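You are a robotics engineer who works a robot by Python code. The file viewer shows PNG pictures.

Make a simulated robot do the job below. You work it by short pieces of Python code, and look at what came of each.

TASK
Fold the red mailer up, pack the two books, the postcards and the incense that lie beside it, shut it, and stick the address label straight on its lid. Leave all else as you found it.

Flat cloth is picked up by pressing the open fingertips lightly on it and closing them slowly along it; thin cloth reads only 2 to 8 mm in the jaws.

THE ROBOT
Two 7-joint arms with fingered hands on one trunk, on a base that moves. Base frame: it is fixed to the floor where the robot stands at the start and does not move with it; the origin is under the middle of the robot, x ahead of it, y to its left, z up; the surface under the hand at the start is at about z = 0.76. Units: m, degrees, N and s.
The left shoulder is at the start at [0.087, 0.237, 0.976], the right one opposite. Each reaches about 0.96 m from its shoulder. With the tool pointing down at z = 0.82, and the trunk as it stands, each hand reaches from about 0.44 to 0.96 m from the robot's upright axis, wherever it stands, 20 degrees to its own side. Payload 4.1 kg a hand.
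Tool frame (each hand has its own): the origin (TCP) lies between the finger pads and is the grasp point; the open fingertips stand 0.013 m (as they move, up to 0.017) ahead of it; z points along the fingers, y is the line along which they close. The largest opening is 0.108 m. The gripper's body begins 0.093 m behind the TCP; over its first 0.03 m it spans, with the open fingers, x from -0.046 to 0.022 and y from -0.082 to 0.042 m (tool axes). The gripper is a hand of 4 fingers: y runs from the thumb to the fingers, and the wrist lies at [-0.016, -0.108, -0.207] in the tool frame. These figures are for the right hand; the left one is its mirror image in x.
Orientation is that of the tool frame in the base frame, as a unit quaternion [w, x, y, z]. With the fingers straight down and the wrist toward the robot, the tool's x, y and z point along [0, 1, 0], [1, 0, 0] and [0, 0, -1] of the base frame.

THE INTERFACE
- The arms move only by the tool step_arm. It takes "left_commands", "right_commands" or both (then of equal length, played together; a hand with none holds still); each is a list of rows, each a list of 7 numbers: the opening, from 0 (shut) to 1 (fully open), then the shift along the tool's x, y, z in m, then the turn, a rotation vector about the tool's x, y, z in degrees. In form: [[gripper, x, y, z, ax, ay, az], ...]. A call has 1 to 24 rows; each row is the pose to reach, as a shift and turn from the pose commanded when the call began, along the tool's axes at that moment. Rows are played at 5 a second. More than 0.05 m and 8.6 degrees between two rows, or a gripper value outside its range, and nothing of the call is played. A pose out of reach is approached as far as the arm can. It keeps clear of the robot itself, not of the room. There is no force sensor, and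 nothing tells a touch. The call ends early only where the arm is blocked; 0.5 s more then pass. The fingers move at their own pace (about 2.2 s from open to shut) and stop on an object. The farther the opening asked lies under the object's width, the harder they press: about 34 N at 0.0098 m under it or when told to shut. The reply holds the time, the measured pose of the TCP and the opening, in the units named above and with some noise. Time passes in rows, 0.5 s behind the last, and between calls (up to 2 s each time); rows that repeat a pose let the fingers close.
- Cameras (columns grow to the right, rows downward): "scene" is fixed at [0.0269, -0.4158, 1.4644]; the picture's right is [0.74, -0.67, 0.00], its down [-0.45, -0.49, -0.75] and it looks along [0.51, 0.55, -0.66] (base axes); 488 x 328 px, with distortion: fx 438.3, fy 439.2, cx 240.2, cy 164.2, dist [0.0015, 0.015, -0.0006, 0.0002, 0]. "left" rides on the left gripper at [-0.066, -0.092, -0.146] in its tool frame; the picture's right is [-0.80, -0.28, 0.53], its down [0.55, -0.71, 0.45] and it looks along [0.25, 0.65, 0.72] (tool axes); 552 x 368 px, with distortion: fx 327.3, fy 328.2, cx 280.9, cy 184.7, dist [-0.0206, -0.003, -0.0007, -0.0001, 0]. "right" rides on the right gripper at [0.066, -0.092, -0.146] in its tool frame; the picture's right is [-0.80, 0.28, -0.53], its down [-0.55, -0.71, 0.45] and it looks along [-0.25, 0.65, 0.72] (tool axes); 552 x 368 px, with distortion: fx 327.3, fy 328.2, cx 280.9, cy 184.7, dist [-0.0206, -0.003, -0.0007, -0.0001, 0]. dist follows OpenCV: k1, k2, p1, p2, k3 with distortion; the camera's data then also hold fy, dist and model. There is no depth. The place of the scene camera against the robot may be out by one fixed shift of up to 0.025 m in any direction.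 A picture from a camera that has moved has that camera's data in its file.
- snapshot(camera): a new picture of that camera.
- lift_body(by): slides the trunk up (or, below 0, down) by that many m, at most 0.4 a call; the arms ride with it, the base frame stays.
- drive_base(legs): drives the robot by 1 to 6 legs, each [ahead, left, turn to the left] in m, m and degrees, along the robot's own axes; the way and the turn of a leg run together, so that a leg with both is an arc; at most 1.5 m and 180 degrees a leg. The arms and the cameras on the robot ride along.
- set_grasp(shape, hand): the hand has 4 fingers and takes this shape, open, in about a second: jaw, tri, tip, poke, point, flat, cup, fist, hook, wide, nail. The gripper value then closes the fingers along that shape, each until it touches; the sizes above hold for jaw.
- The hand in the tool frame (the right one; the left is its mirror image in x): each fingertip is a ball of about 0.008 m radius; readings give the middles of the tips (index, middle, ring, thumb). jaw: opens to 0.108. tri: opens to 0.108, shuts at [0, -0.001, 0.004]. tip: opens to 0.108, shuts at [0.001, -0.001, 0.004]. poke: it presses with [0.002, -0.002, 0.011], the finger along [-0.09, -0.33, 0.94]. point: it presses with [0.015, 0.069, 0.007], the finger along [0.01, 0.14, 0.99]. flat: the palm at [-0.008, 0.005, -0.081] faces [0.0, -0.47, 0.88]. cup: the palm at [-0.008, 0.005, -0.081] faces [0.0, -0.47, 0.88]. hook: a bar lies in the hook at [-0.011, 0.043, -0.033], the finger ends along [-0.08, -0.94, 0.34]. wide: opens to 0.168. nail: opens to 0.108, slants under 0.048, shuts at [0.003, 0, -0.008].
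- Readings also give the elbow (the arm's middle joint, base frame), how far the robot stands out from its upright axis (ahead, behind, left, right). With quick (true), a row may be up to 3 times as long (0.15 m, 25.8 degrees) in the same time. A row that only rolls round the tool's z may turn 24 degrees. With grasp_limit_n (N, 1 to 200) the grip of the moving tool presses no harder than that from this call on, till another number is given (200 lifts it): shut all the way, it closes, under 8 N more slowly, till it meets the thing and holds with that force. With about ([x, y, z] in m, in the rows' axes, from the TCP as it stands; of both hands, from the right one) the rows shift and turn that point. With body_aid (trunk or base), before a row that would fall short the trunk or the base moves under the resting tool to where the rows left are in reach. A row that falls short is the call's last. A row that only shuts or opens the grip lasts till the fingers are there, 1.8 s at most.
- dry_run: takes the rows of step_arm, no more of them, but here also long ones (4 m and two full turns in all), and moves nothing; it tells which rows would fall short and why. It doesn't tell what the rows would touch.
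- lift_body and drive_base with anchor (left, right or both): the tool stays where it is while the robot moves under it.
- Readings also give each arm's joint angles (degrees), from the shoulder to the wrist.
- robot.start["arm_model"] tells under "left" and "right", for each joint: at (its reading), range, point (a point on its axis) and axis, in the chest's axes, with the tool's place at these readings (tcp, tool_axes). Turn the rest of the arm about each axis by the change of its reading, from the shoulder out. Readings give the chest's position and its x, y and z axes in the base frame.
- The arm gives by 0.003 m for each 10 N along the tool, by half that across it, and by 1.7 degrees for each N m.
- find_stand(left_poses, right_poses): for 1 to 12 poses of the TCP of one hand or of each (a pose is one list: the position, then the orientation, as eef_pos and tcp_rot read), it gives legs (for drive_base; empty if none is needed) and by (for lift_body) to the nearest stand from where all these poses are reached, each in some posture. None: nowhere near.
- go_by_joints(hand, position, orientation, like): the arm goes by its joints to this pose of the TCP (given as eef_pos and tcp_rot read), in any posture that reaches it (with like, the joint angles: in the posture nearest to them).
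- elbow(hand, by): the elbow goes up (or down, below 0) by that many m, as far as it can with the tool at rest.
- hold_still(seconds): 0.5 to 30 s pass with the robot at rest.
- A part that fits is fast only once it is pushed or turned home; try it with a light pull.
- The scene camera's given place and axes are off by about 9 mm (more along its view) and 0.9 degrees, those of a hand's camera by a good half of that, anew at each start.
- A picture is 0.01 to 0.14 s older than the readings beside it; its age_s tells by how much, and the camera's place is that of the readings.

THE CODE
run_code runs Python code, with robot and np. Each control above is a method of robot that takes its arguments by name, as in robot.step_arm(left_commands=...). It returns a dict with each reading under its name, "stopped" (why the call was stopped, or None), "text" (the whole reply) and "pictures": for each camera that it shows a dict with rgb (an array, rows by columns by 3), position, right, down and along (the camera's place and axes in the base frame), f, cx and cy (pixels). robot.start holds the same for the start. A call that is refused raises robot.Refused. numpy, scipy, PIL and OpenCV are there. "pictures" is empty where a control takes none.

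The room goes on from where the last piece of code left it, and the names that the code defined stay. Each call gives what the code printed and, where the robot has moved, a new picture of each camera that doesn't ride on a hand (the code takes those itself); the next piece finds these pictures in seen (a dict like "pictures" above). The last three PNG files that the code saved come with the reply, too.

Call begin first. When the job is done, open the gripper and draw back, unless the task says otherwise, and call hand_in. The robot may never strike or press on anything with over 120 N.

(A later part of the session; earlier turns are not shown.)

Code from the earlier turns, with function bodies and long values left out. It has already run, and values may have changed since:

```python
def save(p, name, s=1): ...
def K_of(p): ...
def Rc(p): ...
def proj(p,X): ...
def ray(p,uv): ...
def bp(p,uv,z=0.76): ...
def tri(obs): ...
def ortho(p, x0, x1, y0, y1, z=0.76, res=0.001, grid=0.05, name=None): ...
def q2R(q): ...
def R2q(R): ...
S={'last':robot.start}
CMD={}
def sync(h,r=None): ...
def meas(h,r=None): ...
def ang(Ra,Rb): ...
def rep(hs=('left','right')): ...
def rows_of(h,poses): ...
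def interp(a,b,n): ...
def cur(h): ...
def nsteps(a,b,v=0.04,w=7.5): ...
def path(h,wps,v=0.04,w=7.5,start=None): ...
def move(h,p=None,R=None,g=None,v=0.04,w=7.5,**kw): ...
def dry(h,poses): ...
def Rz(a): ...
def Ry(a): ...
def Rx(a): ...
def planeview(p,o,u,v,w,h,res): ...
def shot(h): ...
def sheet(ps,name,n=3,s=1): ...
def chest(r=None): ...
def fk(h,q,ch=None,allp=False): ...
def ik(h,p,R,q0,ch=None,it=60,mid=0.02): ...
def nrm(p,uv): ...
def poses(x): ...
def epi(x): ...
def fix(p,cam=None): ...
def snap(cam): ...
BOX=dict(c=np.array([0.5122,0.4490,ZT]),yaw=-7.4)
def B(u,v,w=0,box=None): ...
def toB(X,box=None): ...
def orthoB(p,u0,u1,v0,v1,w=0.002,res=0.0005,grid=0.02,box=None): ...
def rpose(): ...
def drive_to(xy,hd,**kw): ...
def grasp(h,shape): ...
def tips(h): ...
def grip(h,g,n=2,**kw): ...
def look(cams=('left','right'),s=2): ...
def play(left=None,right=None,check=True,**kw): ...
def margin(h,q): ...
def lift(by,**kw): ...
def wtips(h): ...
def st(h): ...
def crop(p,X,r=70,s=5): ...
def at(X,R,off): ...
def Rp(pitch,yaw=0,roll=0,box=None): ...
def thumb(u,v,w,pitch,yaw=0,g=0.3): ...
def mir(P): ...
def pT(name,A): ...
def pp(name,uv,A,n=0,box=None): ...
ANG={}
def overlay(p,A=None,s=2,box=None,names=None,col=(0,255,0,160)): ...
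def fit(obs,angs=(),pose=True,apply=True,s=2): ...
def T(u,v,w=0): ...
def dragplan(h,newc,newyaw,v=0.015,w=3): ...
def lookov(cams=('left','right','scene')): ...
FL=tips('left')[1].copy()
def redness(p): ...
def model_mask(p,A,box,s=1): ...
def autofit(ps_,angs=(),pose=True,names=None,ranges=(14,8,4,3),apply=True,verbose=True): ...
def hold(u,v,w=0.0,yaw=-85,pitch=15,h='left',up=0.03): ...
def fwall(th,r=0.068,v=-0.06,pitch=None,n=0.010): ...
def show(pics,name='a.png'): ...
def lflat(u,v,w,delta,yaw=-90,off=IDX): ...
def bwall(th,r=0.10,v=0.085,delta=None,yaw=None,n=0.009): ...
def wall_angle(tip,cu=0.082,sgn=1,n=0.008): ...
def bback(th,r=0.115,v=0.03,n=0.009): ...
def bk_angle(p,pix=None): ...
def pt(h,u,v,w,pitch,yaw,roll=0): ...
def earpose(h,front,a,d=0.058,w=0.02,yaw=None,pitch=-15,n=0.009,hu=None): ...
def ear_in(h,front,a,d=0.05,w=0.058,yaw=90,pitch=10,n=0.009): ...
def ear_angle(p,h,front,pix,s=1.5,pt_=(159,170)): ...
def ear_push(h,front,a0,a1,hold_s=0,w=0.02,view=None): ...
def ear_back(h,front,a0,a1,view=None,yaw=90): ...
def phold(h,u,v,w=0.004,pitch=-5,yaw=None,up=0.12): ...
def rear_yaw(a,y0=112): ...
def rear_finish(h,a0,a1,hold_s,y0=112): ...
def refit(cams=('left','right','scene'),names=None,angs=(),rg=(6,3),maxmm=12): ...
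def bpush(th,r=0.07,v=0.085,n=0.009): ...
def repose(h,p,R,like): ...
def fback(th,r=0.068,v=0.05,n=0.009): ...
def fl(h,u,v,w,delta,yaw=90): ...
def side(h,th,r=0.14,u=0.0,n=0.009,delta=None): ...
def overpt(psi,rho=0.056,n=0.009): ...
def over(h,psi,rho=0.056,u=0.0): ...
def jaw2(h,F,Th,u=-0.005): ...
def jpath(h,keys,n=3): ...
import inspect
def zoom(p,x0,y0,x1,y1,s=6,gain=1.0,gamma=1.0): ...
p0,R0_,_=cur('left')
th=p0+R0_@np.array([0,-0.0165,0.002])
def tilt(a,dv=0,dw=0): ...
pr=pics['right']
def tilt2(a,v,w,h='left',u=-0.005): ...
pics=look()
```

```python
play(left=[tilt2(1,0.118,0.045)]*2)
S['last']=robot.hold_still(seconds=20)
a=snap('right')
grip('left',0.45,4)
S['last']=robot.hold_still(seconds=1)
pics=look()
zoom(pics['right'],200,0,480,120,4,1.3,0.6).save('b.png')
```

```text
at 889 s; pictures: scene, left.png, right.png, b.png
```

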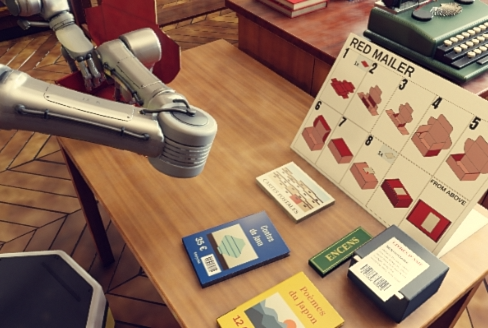

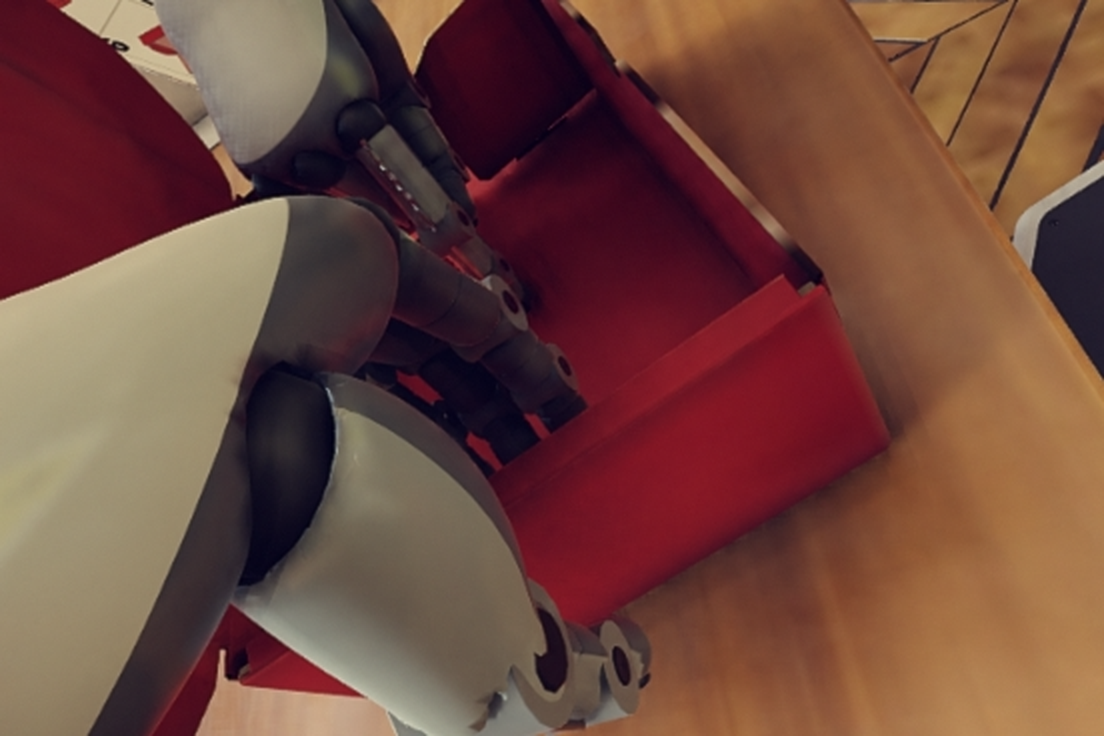

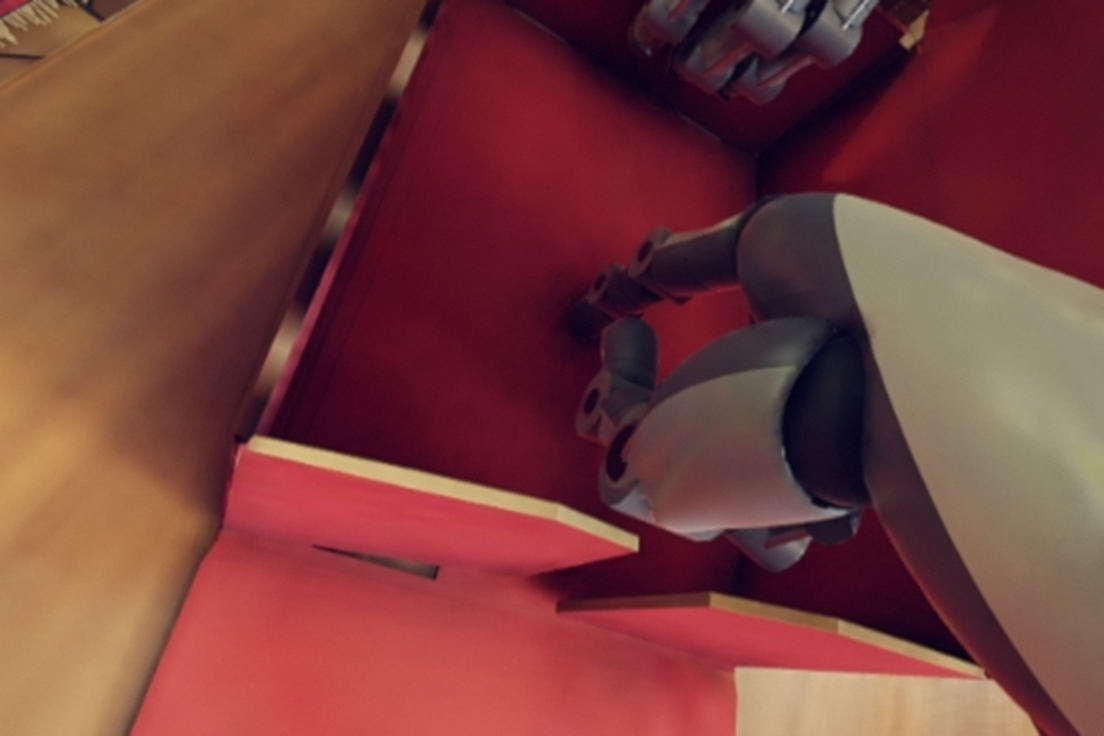

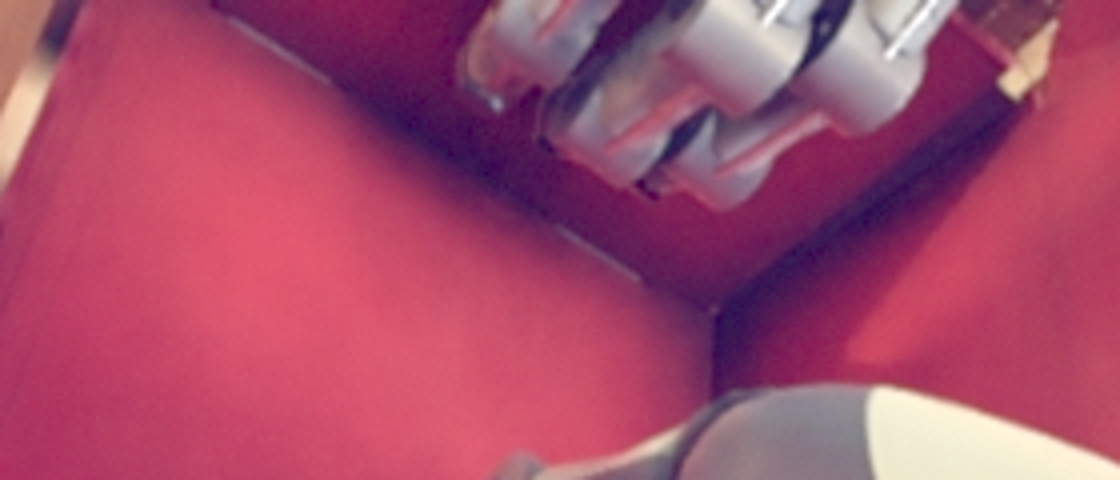

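```python
ANG.update(SL=90,GL=90,IL=90,F=90,eFL=90,eBL=90,Bk=88)
p,R,_=tilt2(0,0.118,0.058)
move('left',p,R,0.45,v=0.01); grip('left',0,3,grasp_limit_n=25)
print(S['last']['left_grip_width'],(wtips('left')*1000).round(1).tolist())
c=cur('right')
move('right',c[0]+[0,0,0.03],v=0.012); move('right',c[0]+[0,0,0.15],v=0.03)
c=cur('right'); move('right',c[0]+B(-0.02,-0.27,0)-B(0,0,0))
grasp('right','flat')
print(tips('right'), FL)
pics=lookov()
```

```text
0.0044 [[-19.6, 108.4, 58.5], [4.5, 107.4, 59.6], [23.6, 108.0, 62.3], [-4.7, 127.4, 59.9]]
[[ 0.0127  0.1032 -0.0248]
 [-0.0114  0.1055 -0.0123]
 [-0.0351  0.0964 -0.0159]
 [ 0.0143  0.0519 -0.0289]] [ 0.0119  0.1138 -0.0211]
at 898 s; pictures: scene, left.png, right.png, scene.png
```

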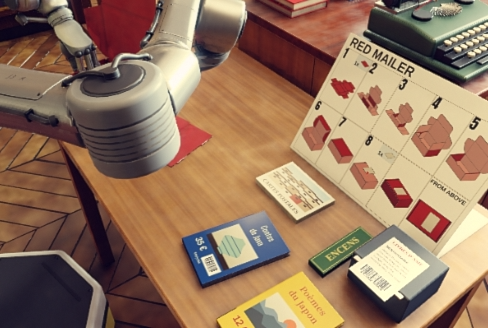

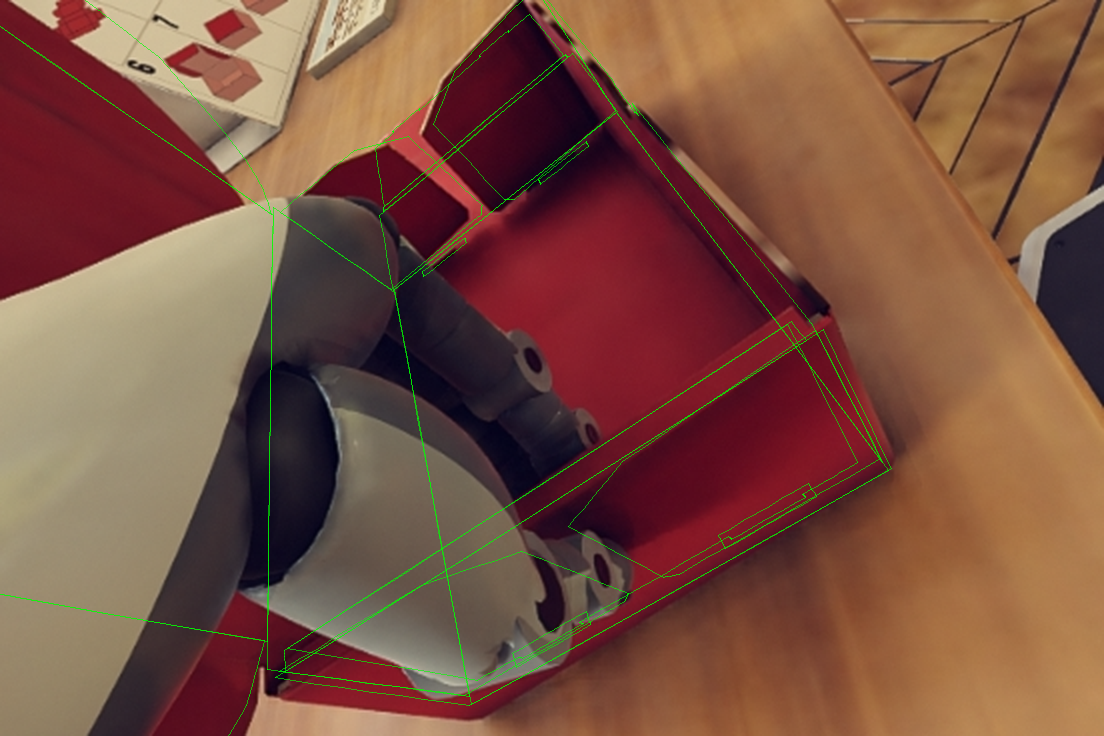

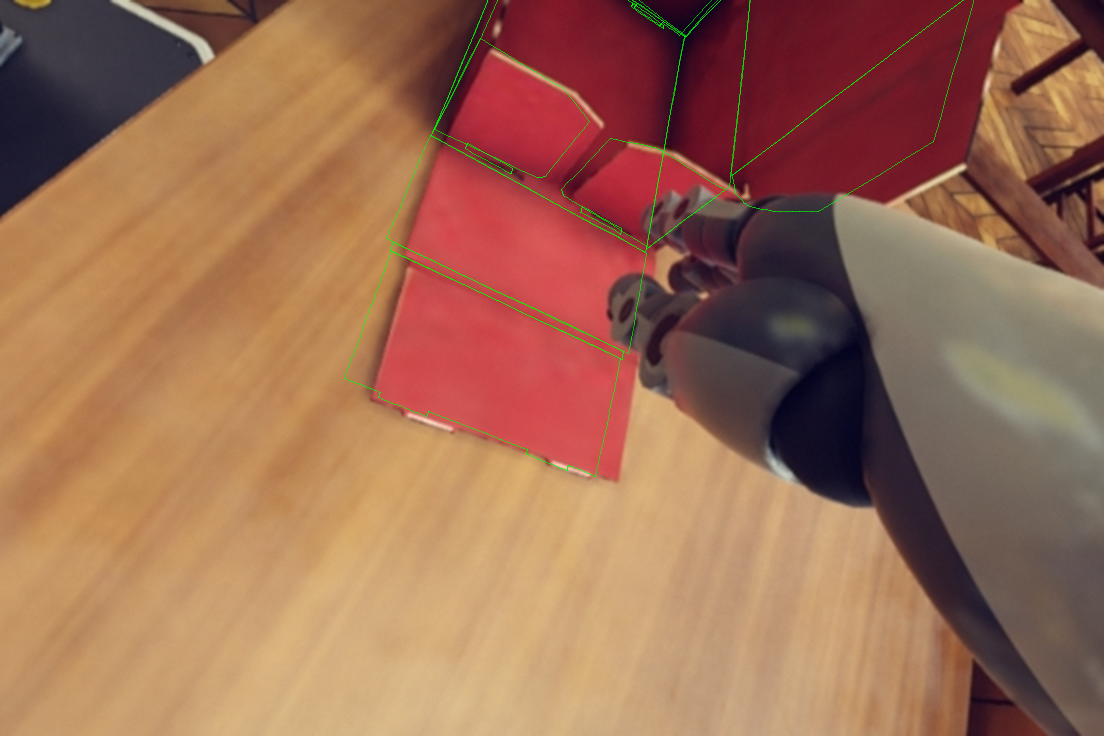

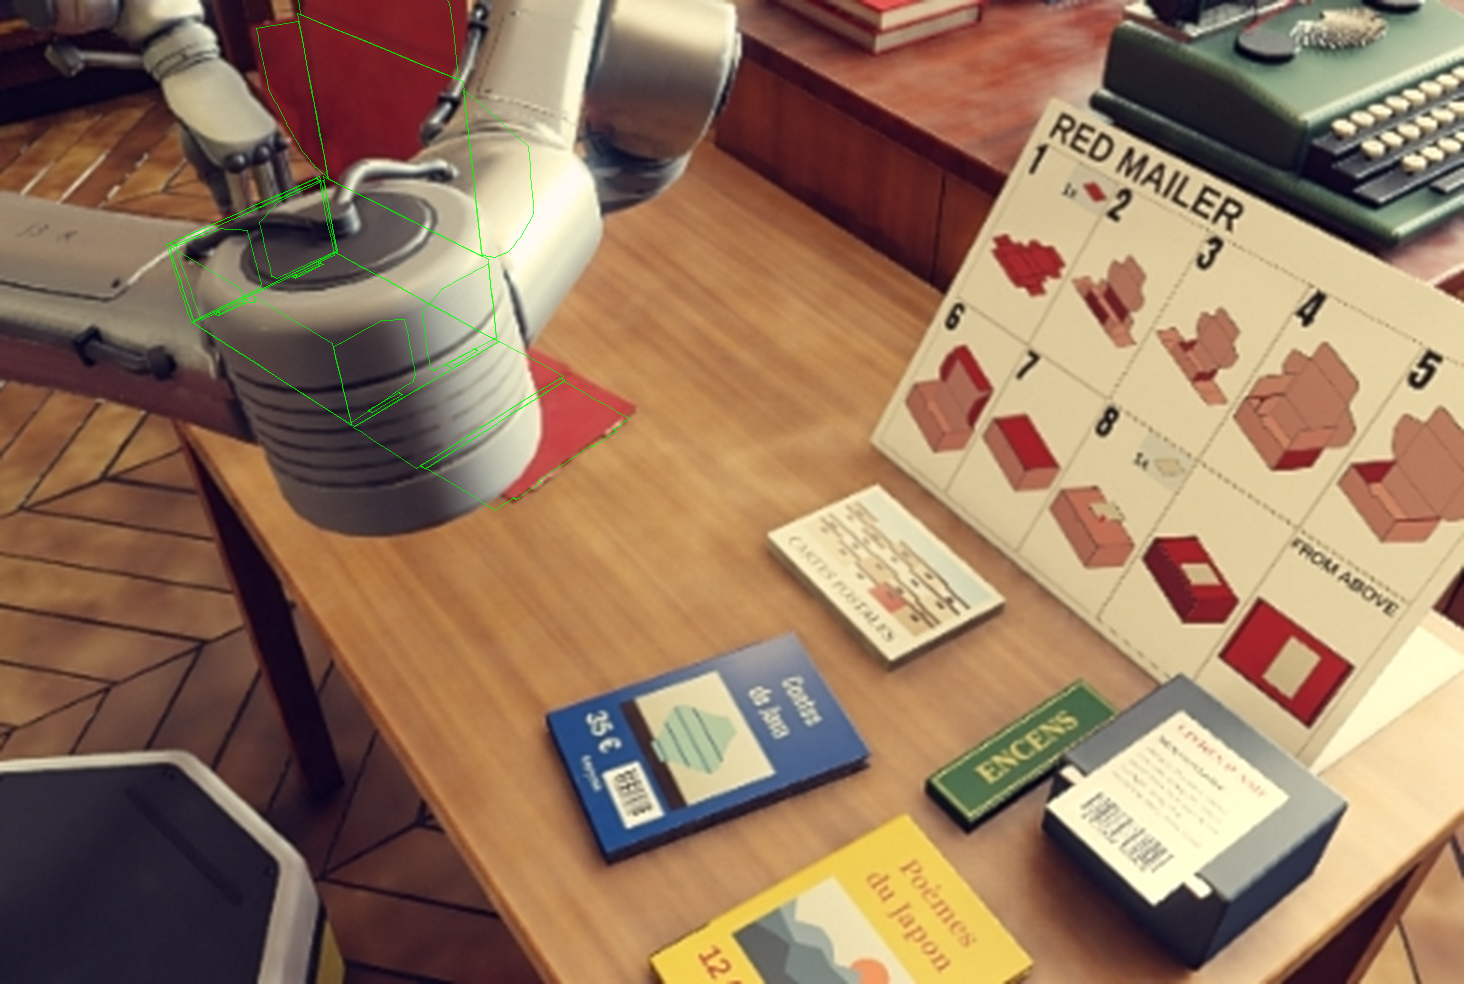

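```python
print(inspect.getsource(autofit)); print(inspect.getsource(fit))
b0=dict(BOX)
pics=refit(names=['base','SR','IR'],rg=(16,8,4),maxmm=20)
print(BOX)
autofit([pics['right'],pics['scene']],names=['lid','WR','WL'],ranges=(25,12,5),angs=('Bk',),pose=False) if 'pose' in inspect.signature(autofit).parameters else None
print(ANG)
show(pics)
```

```text
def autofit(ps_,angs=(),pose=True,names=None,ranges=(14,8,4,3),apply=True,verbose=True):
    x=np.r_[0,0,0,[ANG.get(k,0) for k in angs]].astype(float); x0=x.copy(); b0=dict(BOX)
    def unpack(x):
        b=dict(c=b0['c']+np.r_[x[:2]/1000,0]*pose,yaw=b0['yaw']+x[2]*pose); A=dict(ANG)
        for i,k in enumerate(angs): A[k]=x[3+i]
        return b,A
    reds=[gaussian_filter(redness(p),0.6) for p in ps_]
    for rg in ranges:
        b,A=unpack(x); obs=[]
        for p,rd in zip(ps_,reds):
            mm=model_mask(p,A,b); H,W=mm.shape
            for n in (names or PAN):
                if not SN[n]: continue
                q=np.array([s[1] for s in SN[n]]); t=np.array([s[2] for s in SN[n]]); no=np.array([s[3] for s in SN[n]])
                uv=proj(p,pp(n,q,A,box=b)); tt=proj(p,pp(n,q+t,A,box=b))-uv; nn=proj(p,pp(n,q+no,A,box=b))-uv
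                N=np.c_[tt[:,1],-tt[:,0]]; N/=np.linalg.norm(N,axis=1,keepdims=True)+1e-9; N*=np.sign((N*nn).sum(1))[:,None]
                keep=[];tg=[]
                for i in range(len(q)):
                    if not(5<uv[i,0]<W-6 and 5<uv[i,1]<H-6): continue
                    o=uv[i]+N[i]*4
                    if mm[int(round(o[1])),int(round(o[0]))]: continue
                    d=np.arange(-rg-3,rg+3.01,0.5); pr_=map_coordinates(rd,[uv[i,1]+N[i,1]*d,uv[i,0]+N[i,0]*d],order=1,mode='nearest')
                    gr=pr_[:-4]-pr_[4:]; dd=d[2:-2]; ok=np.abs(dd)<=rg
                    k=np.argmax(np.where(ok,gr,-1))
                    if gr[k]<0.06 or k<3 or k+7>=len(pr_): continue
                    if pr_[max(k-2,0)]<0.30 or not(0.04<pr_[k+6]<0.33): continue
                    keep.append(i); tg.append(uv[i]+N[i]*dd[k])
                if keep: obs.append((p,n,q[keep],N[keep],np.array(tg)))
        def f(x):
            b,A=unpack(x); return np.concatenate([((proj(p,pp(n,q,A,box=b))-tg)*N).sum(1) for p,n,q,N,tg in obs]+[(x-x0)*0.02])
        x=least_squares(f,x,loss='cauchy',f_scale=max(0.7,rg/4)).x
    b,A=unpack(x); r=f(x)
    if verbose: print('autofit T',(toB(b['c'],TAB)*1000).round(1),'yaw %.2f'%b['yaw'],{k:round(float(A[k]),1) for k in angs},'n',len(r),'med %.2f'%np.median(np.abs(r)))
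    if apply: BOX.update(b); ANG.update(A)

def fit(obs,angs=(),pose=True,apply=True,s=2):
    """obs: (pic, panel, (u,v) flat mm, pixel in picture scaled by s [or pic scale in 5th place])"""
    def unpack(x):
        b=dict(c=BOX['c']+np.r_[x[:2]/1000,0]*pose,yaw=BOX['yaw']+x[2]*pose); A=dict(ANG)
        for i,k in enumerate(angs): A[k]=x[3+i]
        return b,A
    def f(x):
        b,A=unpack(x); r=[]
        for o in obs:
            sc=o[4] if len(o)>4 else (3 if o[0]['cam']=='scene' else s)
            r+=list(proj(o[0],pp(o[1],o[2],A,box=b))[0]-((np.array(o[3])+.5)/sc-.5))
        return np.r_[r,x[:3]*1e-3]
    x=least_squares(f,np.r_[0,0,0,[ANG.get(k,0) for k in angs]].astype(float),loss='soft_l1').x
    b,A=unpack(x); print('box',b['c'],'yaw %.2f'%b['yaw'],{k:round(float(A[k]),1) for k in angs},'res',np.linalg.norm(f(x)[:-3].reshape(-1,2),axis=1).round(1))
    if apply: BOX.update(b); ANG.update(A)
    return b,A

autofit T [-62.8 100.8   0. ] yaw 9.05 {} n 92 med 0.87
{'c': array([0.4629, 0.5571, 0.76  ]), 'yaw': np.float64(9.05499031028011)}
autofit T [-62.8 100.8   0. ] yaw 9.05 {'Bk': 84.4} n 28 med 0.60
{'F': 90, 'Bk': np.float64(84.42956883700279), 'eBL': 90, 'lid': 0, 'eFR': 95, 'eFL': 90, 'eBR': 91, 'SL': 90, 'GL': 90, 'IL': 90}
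at 898 s; pictures: a.png
```

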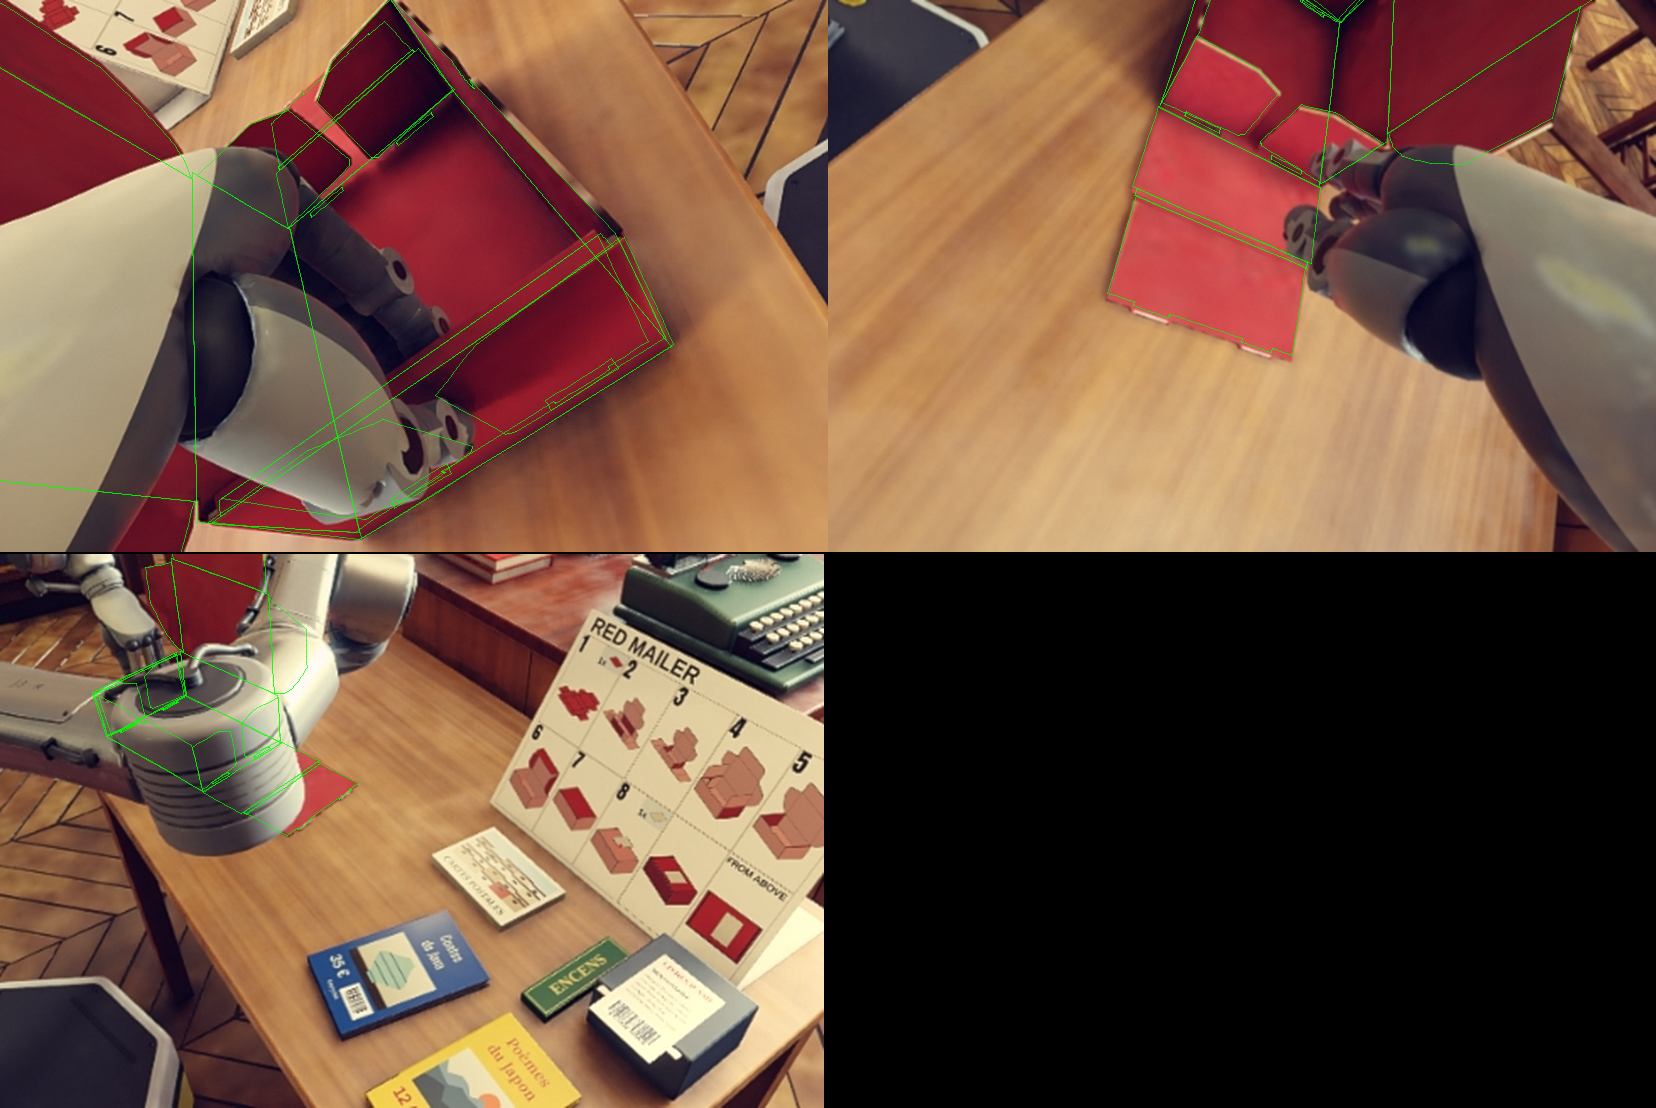

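```python
play(right=path('right',[fl('right',0,0.335,0.10,22,85)]))
play(right=path('right',[fl('right',0,0.335,0.035,22,85)],v=0.02))
print((wtips('right')*1000).round(1), S['last']['right_joint angles'])
L0=cur('left'); print((toB(L0[0])*1000).round(1),(toB(meas('left')[0])*1000).round(1))
def btilt(a,dz=-0.002):
    Q=Rz(BOX['yaw'])@Rx(-a)@Rz(-BOX['yaw']); o=B(0,0.1225,0)
    return (o+Q@(L0[0]-o)+[0,0,dz],Q@L0[1],0.0)
play(left=[btilt(a) for a in [0,1.5,3,4.5,6,7.5,9,10.5,12,12]])
pics=look(('left','right'))
```

```text
[[ -25.2 -345.5   40.2]
 [  -0.3 -336.    36.6]
 [  22.5 -348.5   40.1]
 [ -30.5 -396.5   39.2]] [26.3, 81.1, -37.1, 90.8, 127.4, -70.7, -86.7]
[ -2.1 115.6  61. ] [ -2.8 112.2  62.5]
at 904 s; pictures: scene, left.png, right.png
```

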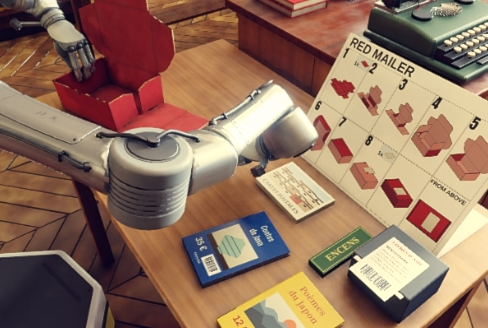

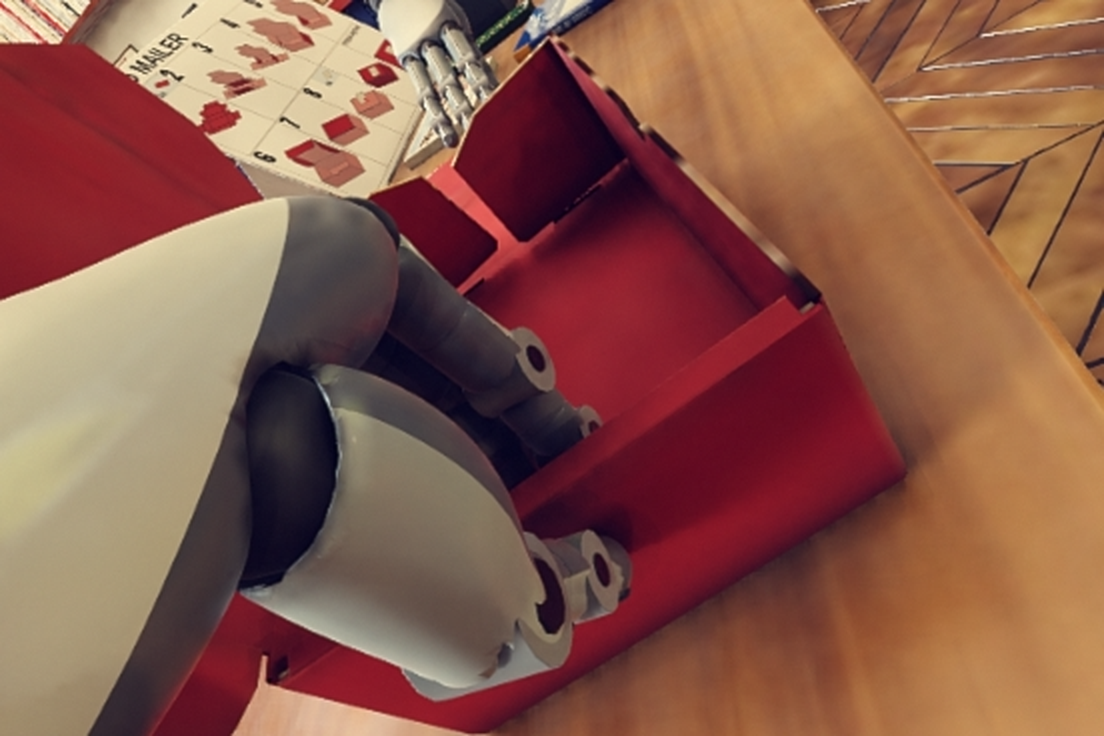

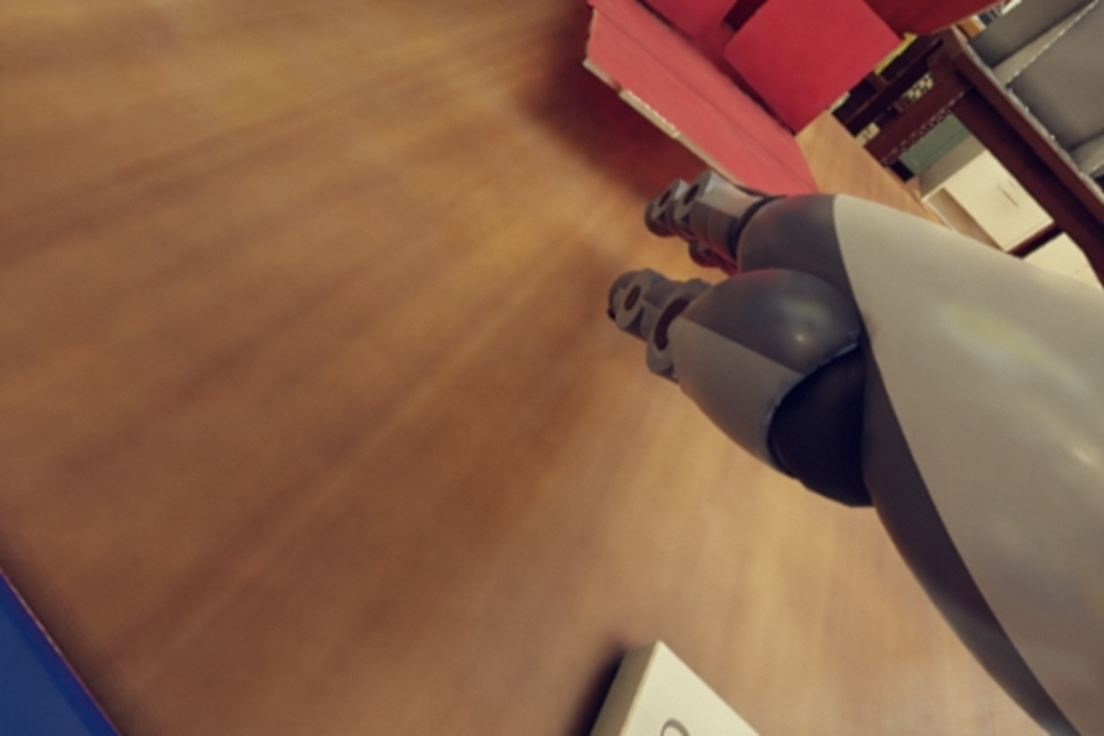

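```python
def bpB(p,uv,axis,val):
    a=toB(np.array(p['position'])).ravel(); b=toB(bp(p,uv,np.array(p['position'])[2]+ (0.1 if False else -0.1))).ravel()
    d=b-a; t=(val-a[axis])/d[axis]; return a+t*d
pr=pics['right']
print((bpB(pr,(292,31.5),0,-0.076)*1000).round(1))
print((bpB(pr,(311,46),0,-0.057)*1000).round(1),(bpB(pr,(338,67),0,-0.030)*1000).round(1))
print((bpB(pics['left'],(222,83),1,-0.28)*1000).round(1))
```

```text
[ -76.  -310.8   50.4]
[ -57.  -300.7   47. ] [ -30.  -301.4   47.5]
[  31.5 -280.    45.7]
at 904 s; pictures: none, as the robot has not moved
```

```python
play(left=[btilt(a) for a in [13.5,15,15]])
play(right=path('right',[fl('right',0,0.335,0.024,22,85),fl('right',0,0.262,0.024,22,85)],v=0.015))
a=snap('right')
play(right=path('right',[fl('right',0,0.258,0.045,20,85)],v=0.01))
play(left=[btilt(a_,-0.001) for a_ in [13.5,12,10,8,6,4,2,0,0]])
save(a,'a.png',2)
pics=lookov(('left','right'))
```

```text
at 910 s; pictures: scene, a.png, left.png, right.png
```

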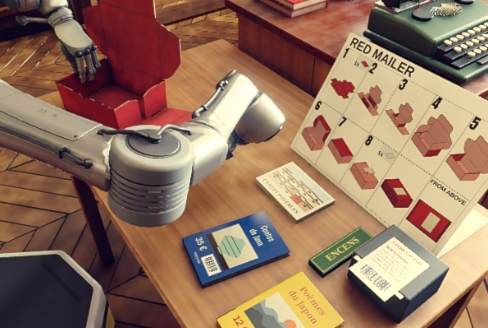

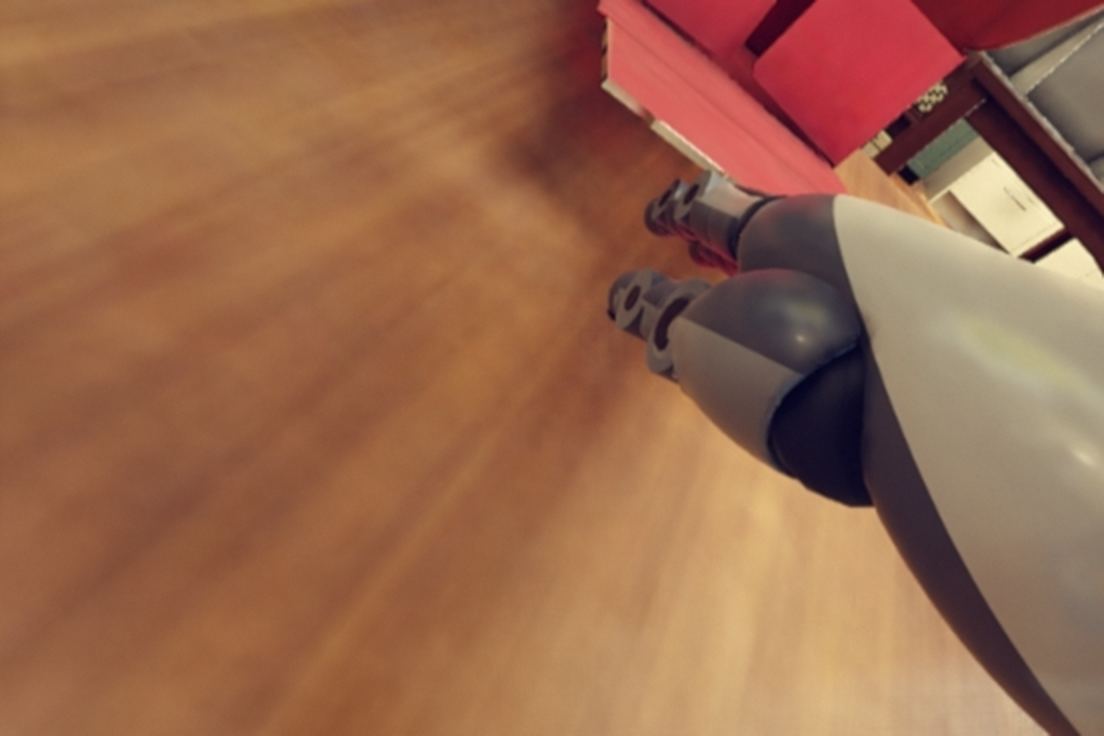

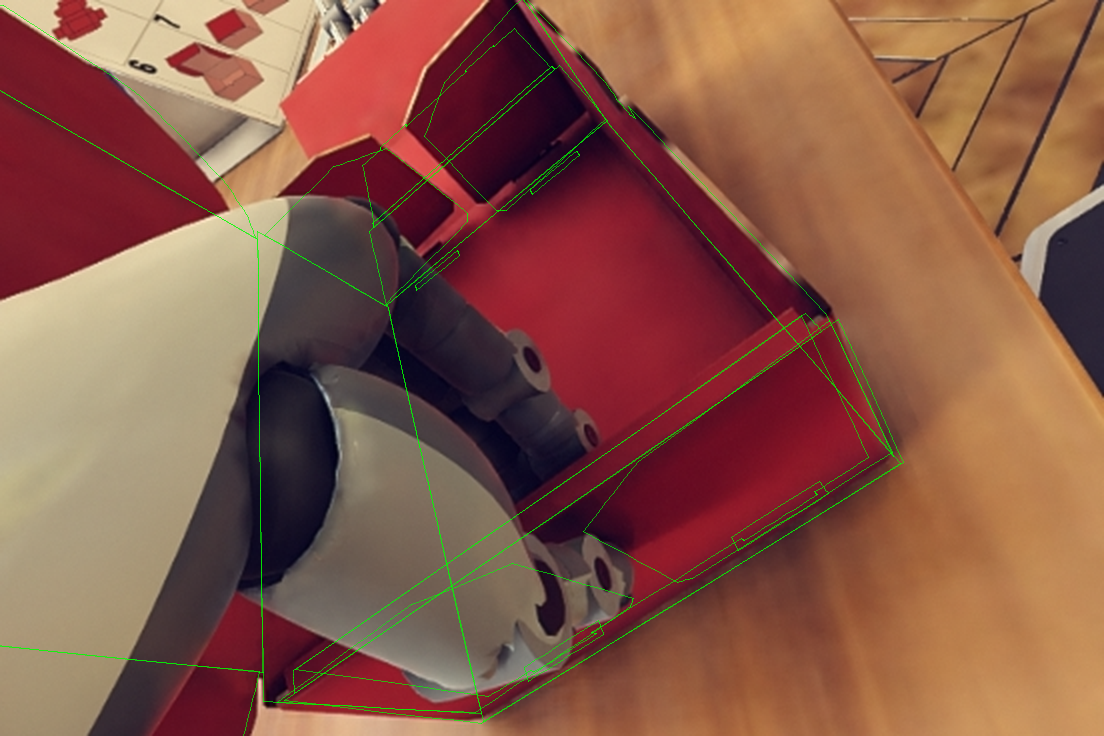

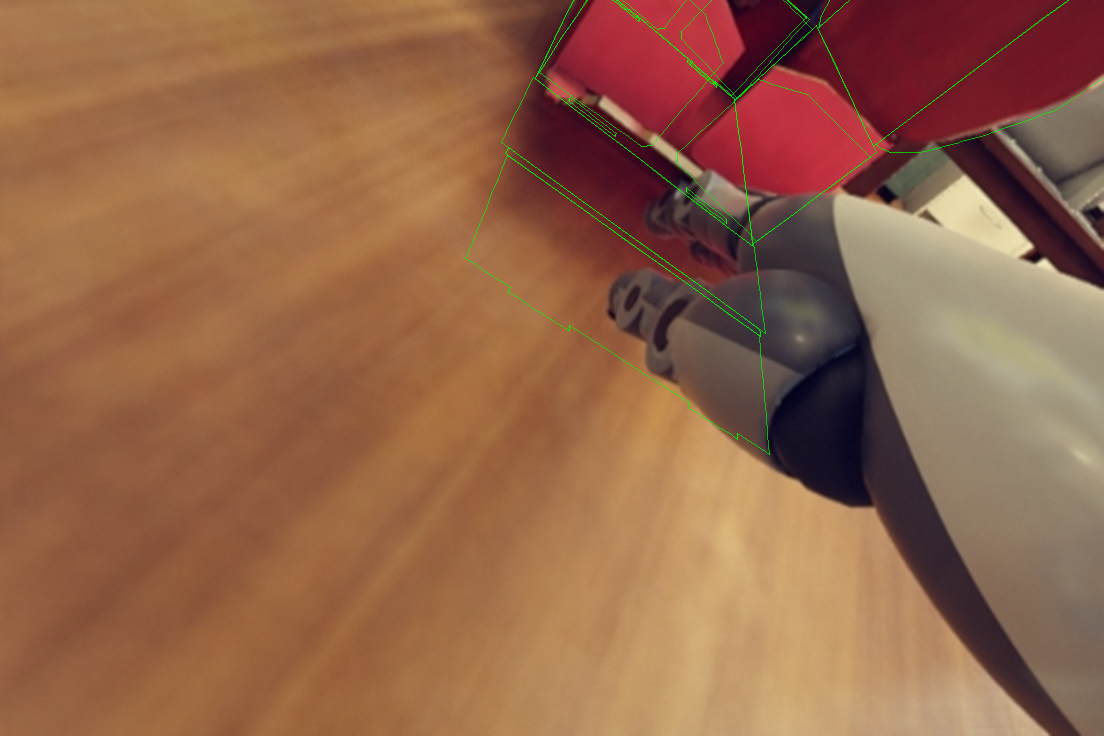

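```python
play(left=[btilt(a_,-0.001) for a_ in [-1.5,-3,-3]])
wp=[side('right',th,delta=np.interp(th,[25,45,90],[17,16,25])) for th in range(30,71,5)]
play(right=path('right',wp,v=0.02))
ANG.update(SR=70)
pics={c:snap(c) for c in ['left','right','scene']}; show(pics)
```

```text
at 913 s; pictures: scene, a.png
```

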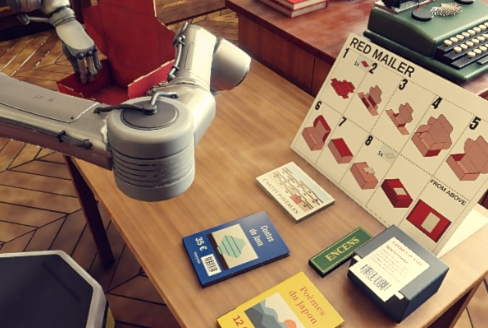

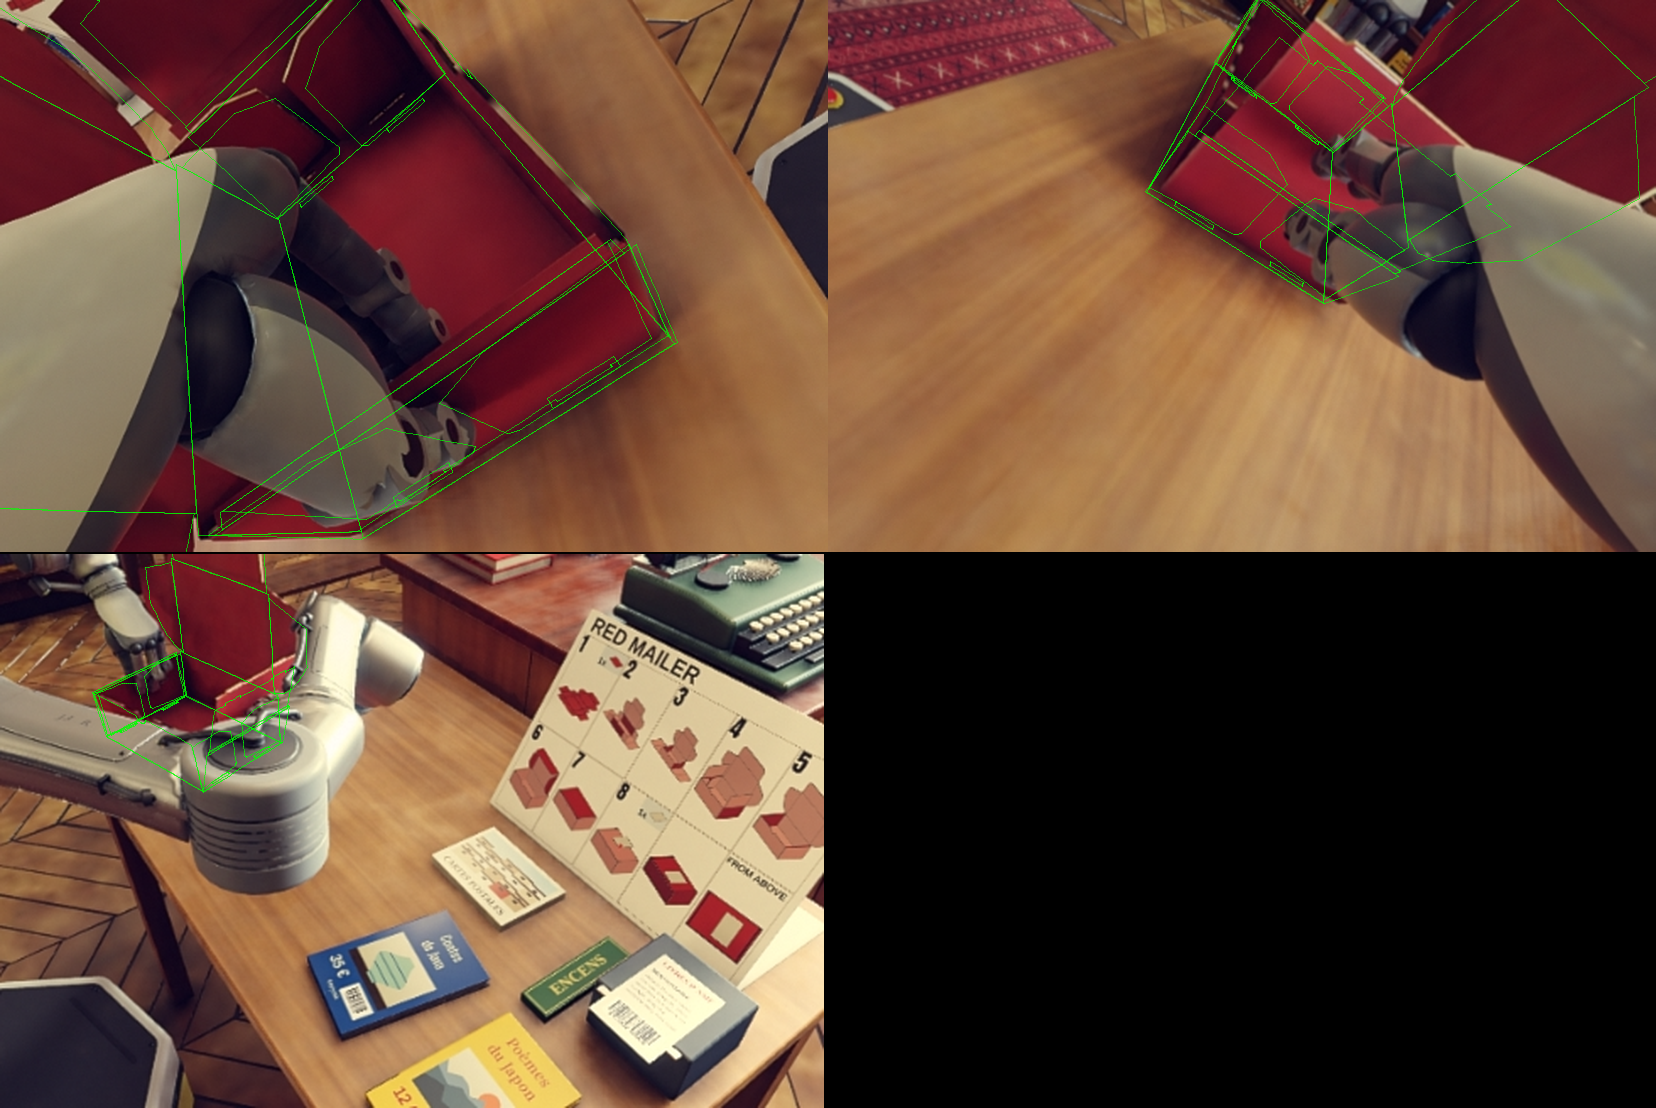

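```python
wp=[side('right',th) for th in range(75,91,5)]+[over('right',ps) for ps in range(10,61,10)]
play(right=path('right',wp,v=0.02))
ANG.update(SR=90,GR=30,IR=30)
pics=lookov(('left','right','scene'))
```

```text
at 916 s; pictures: scene, left.png, right.png, scene.png
```

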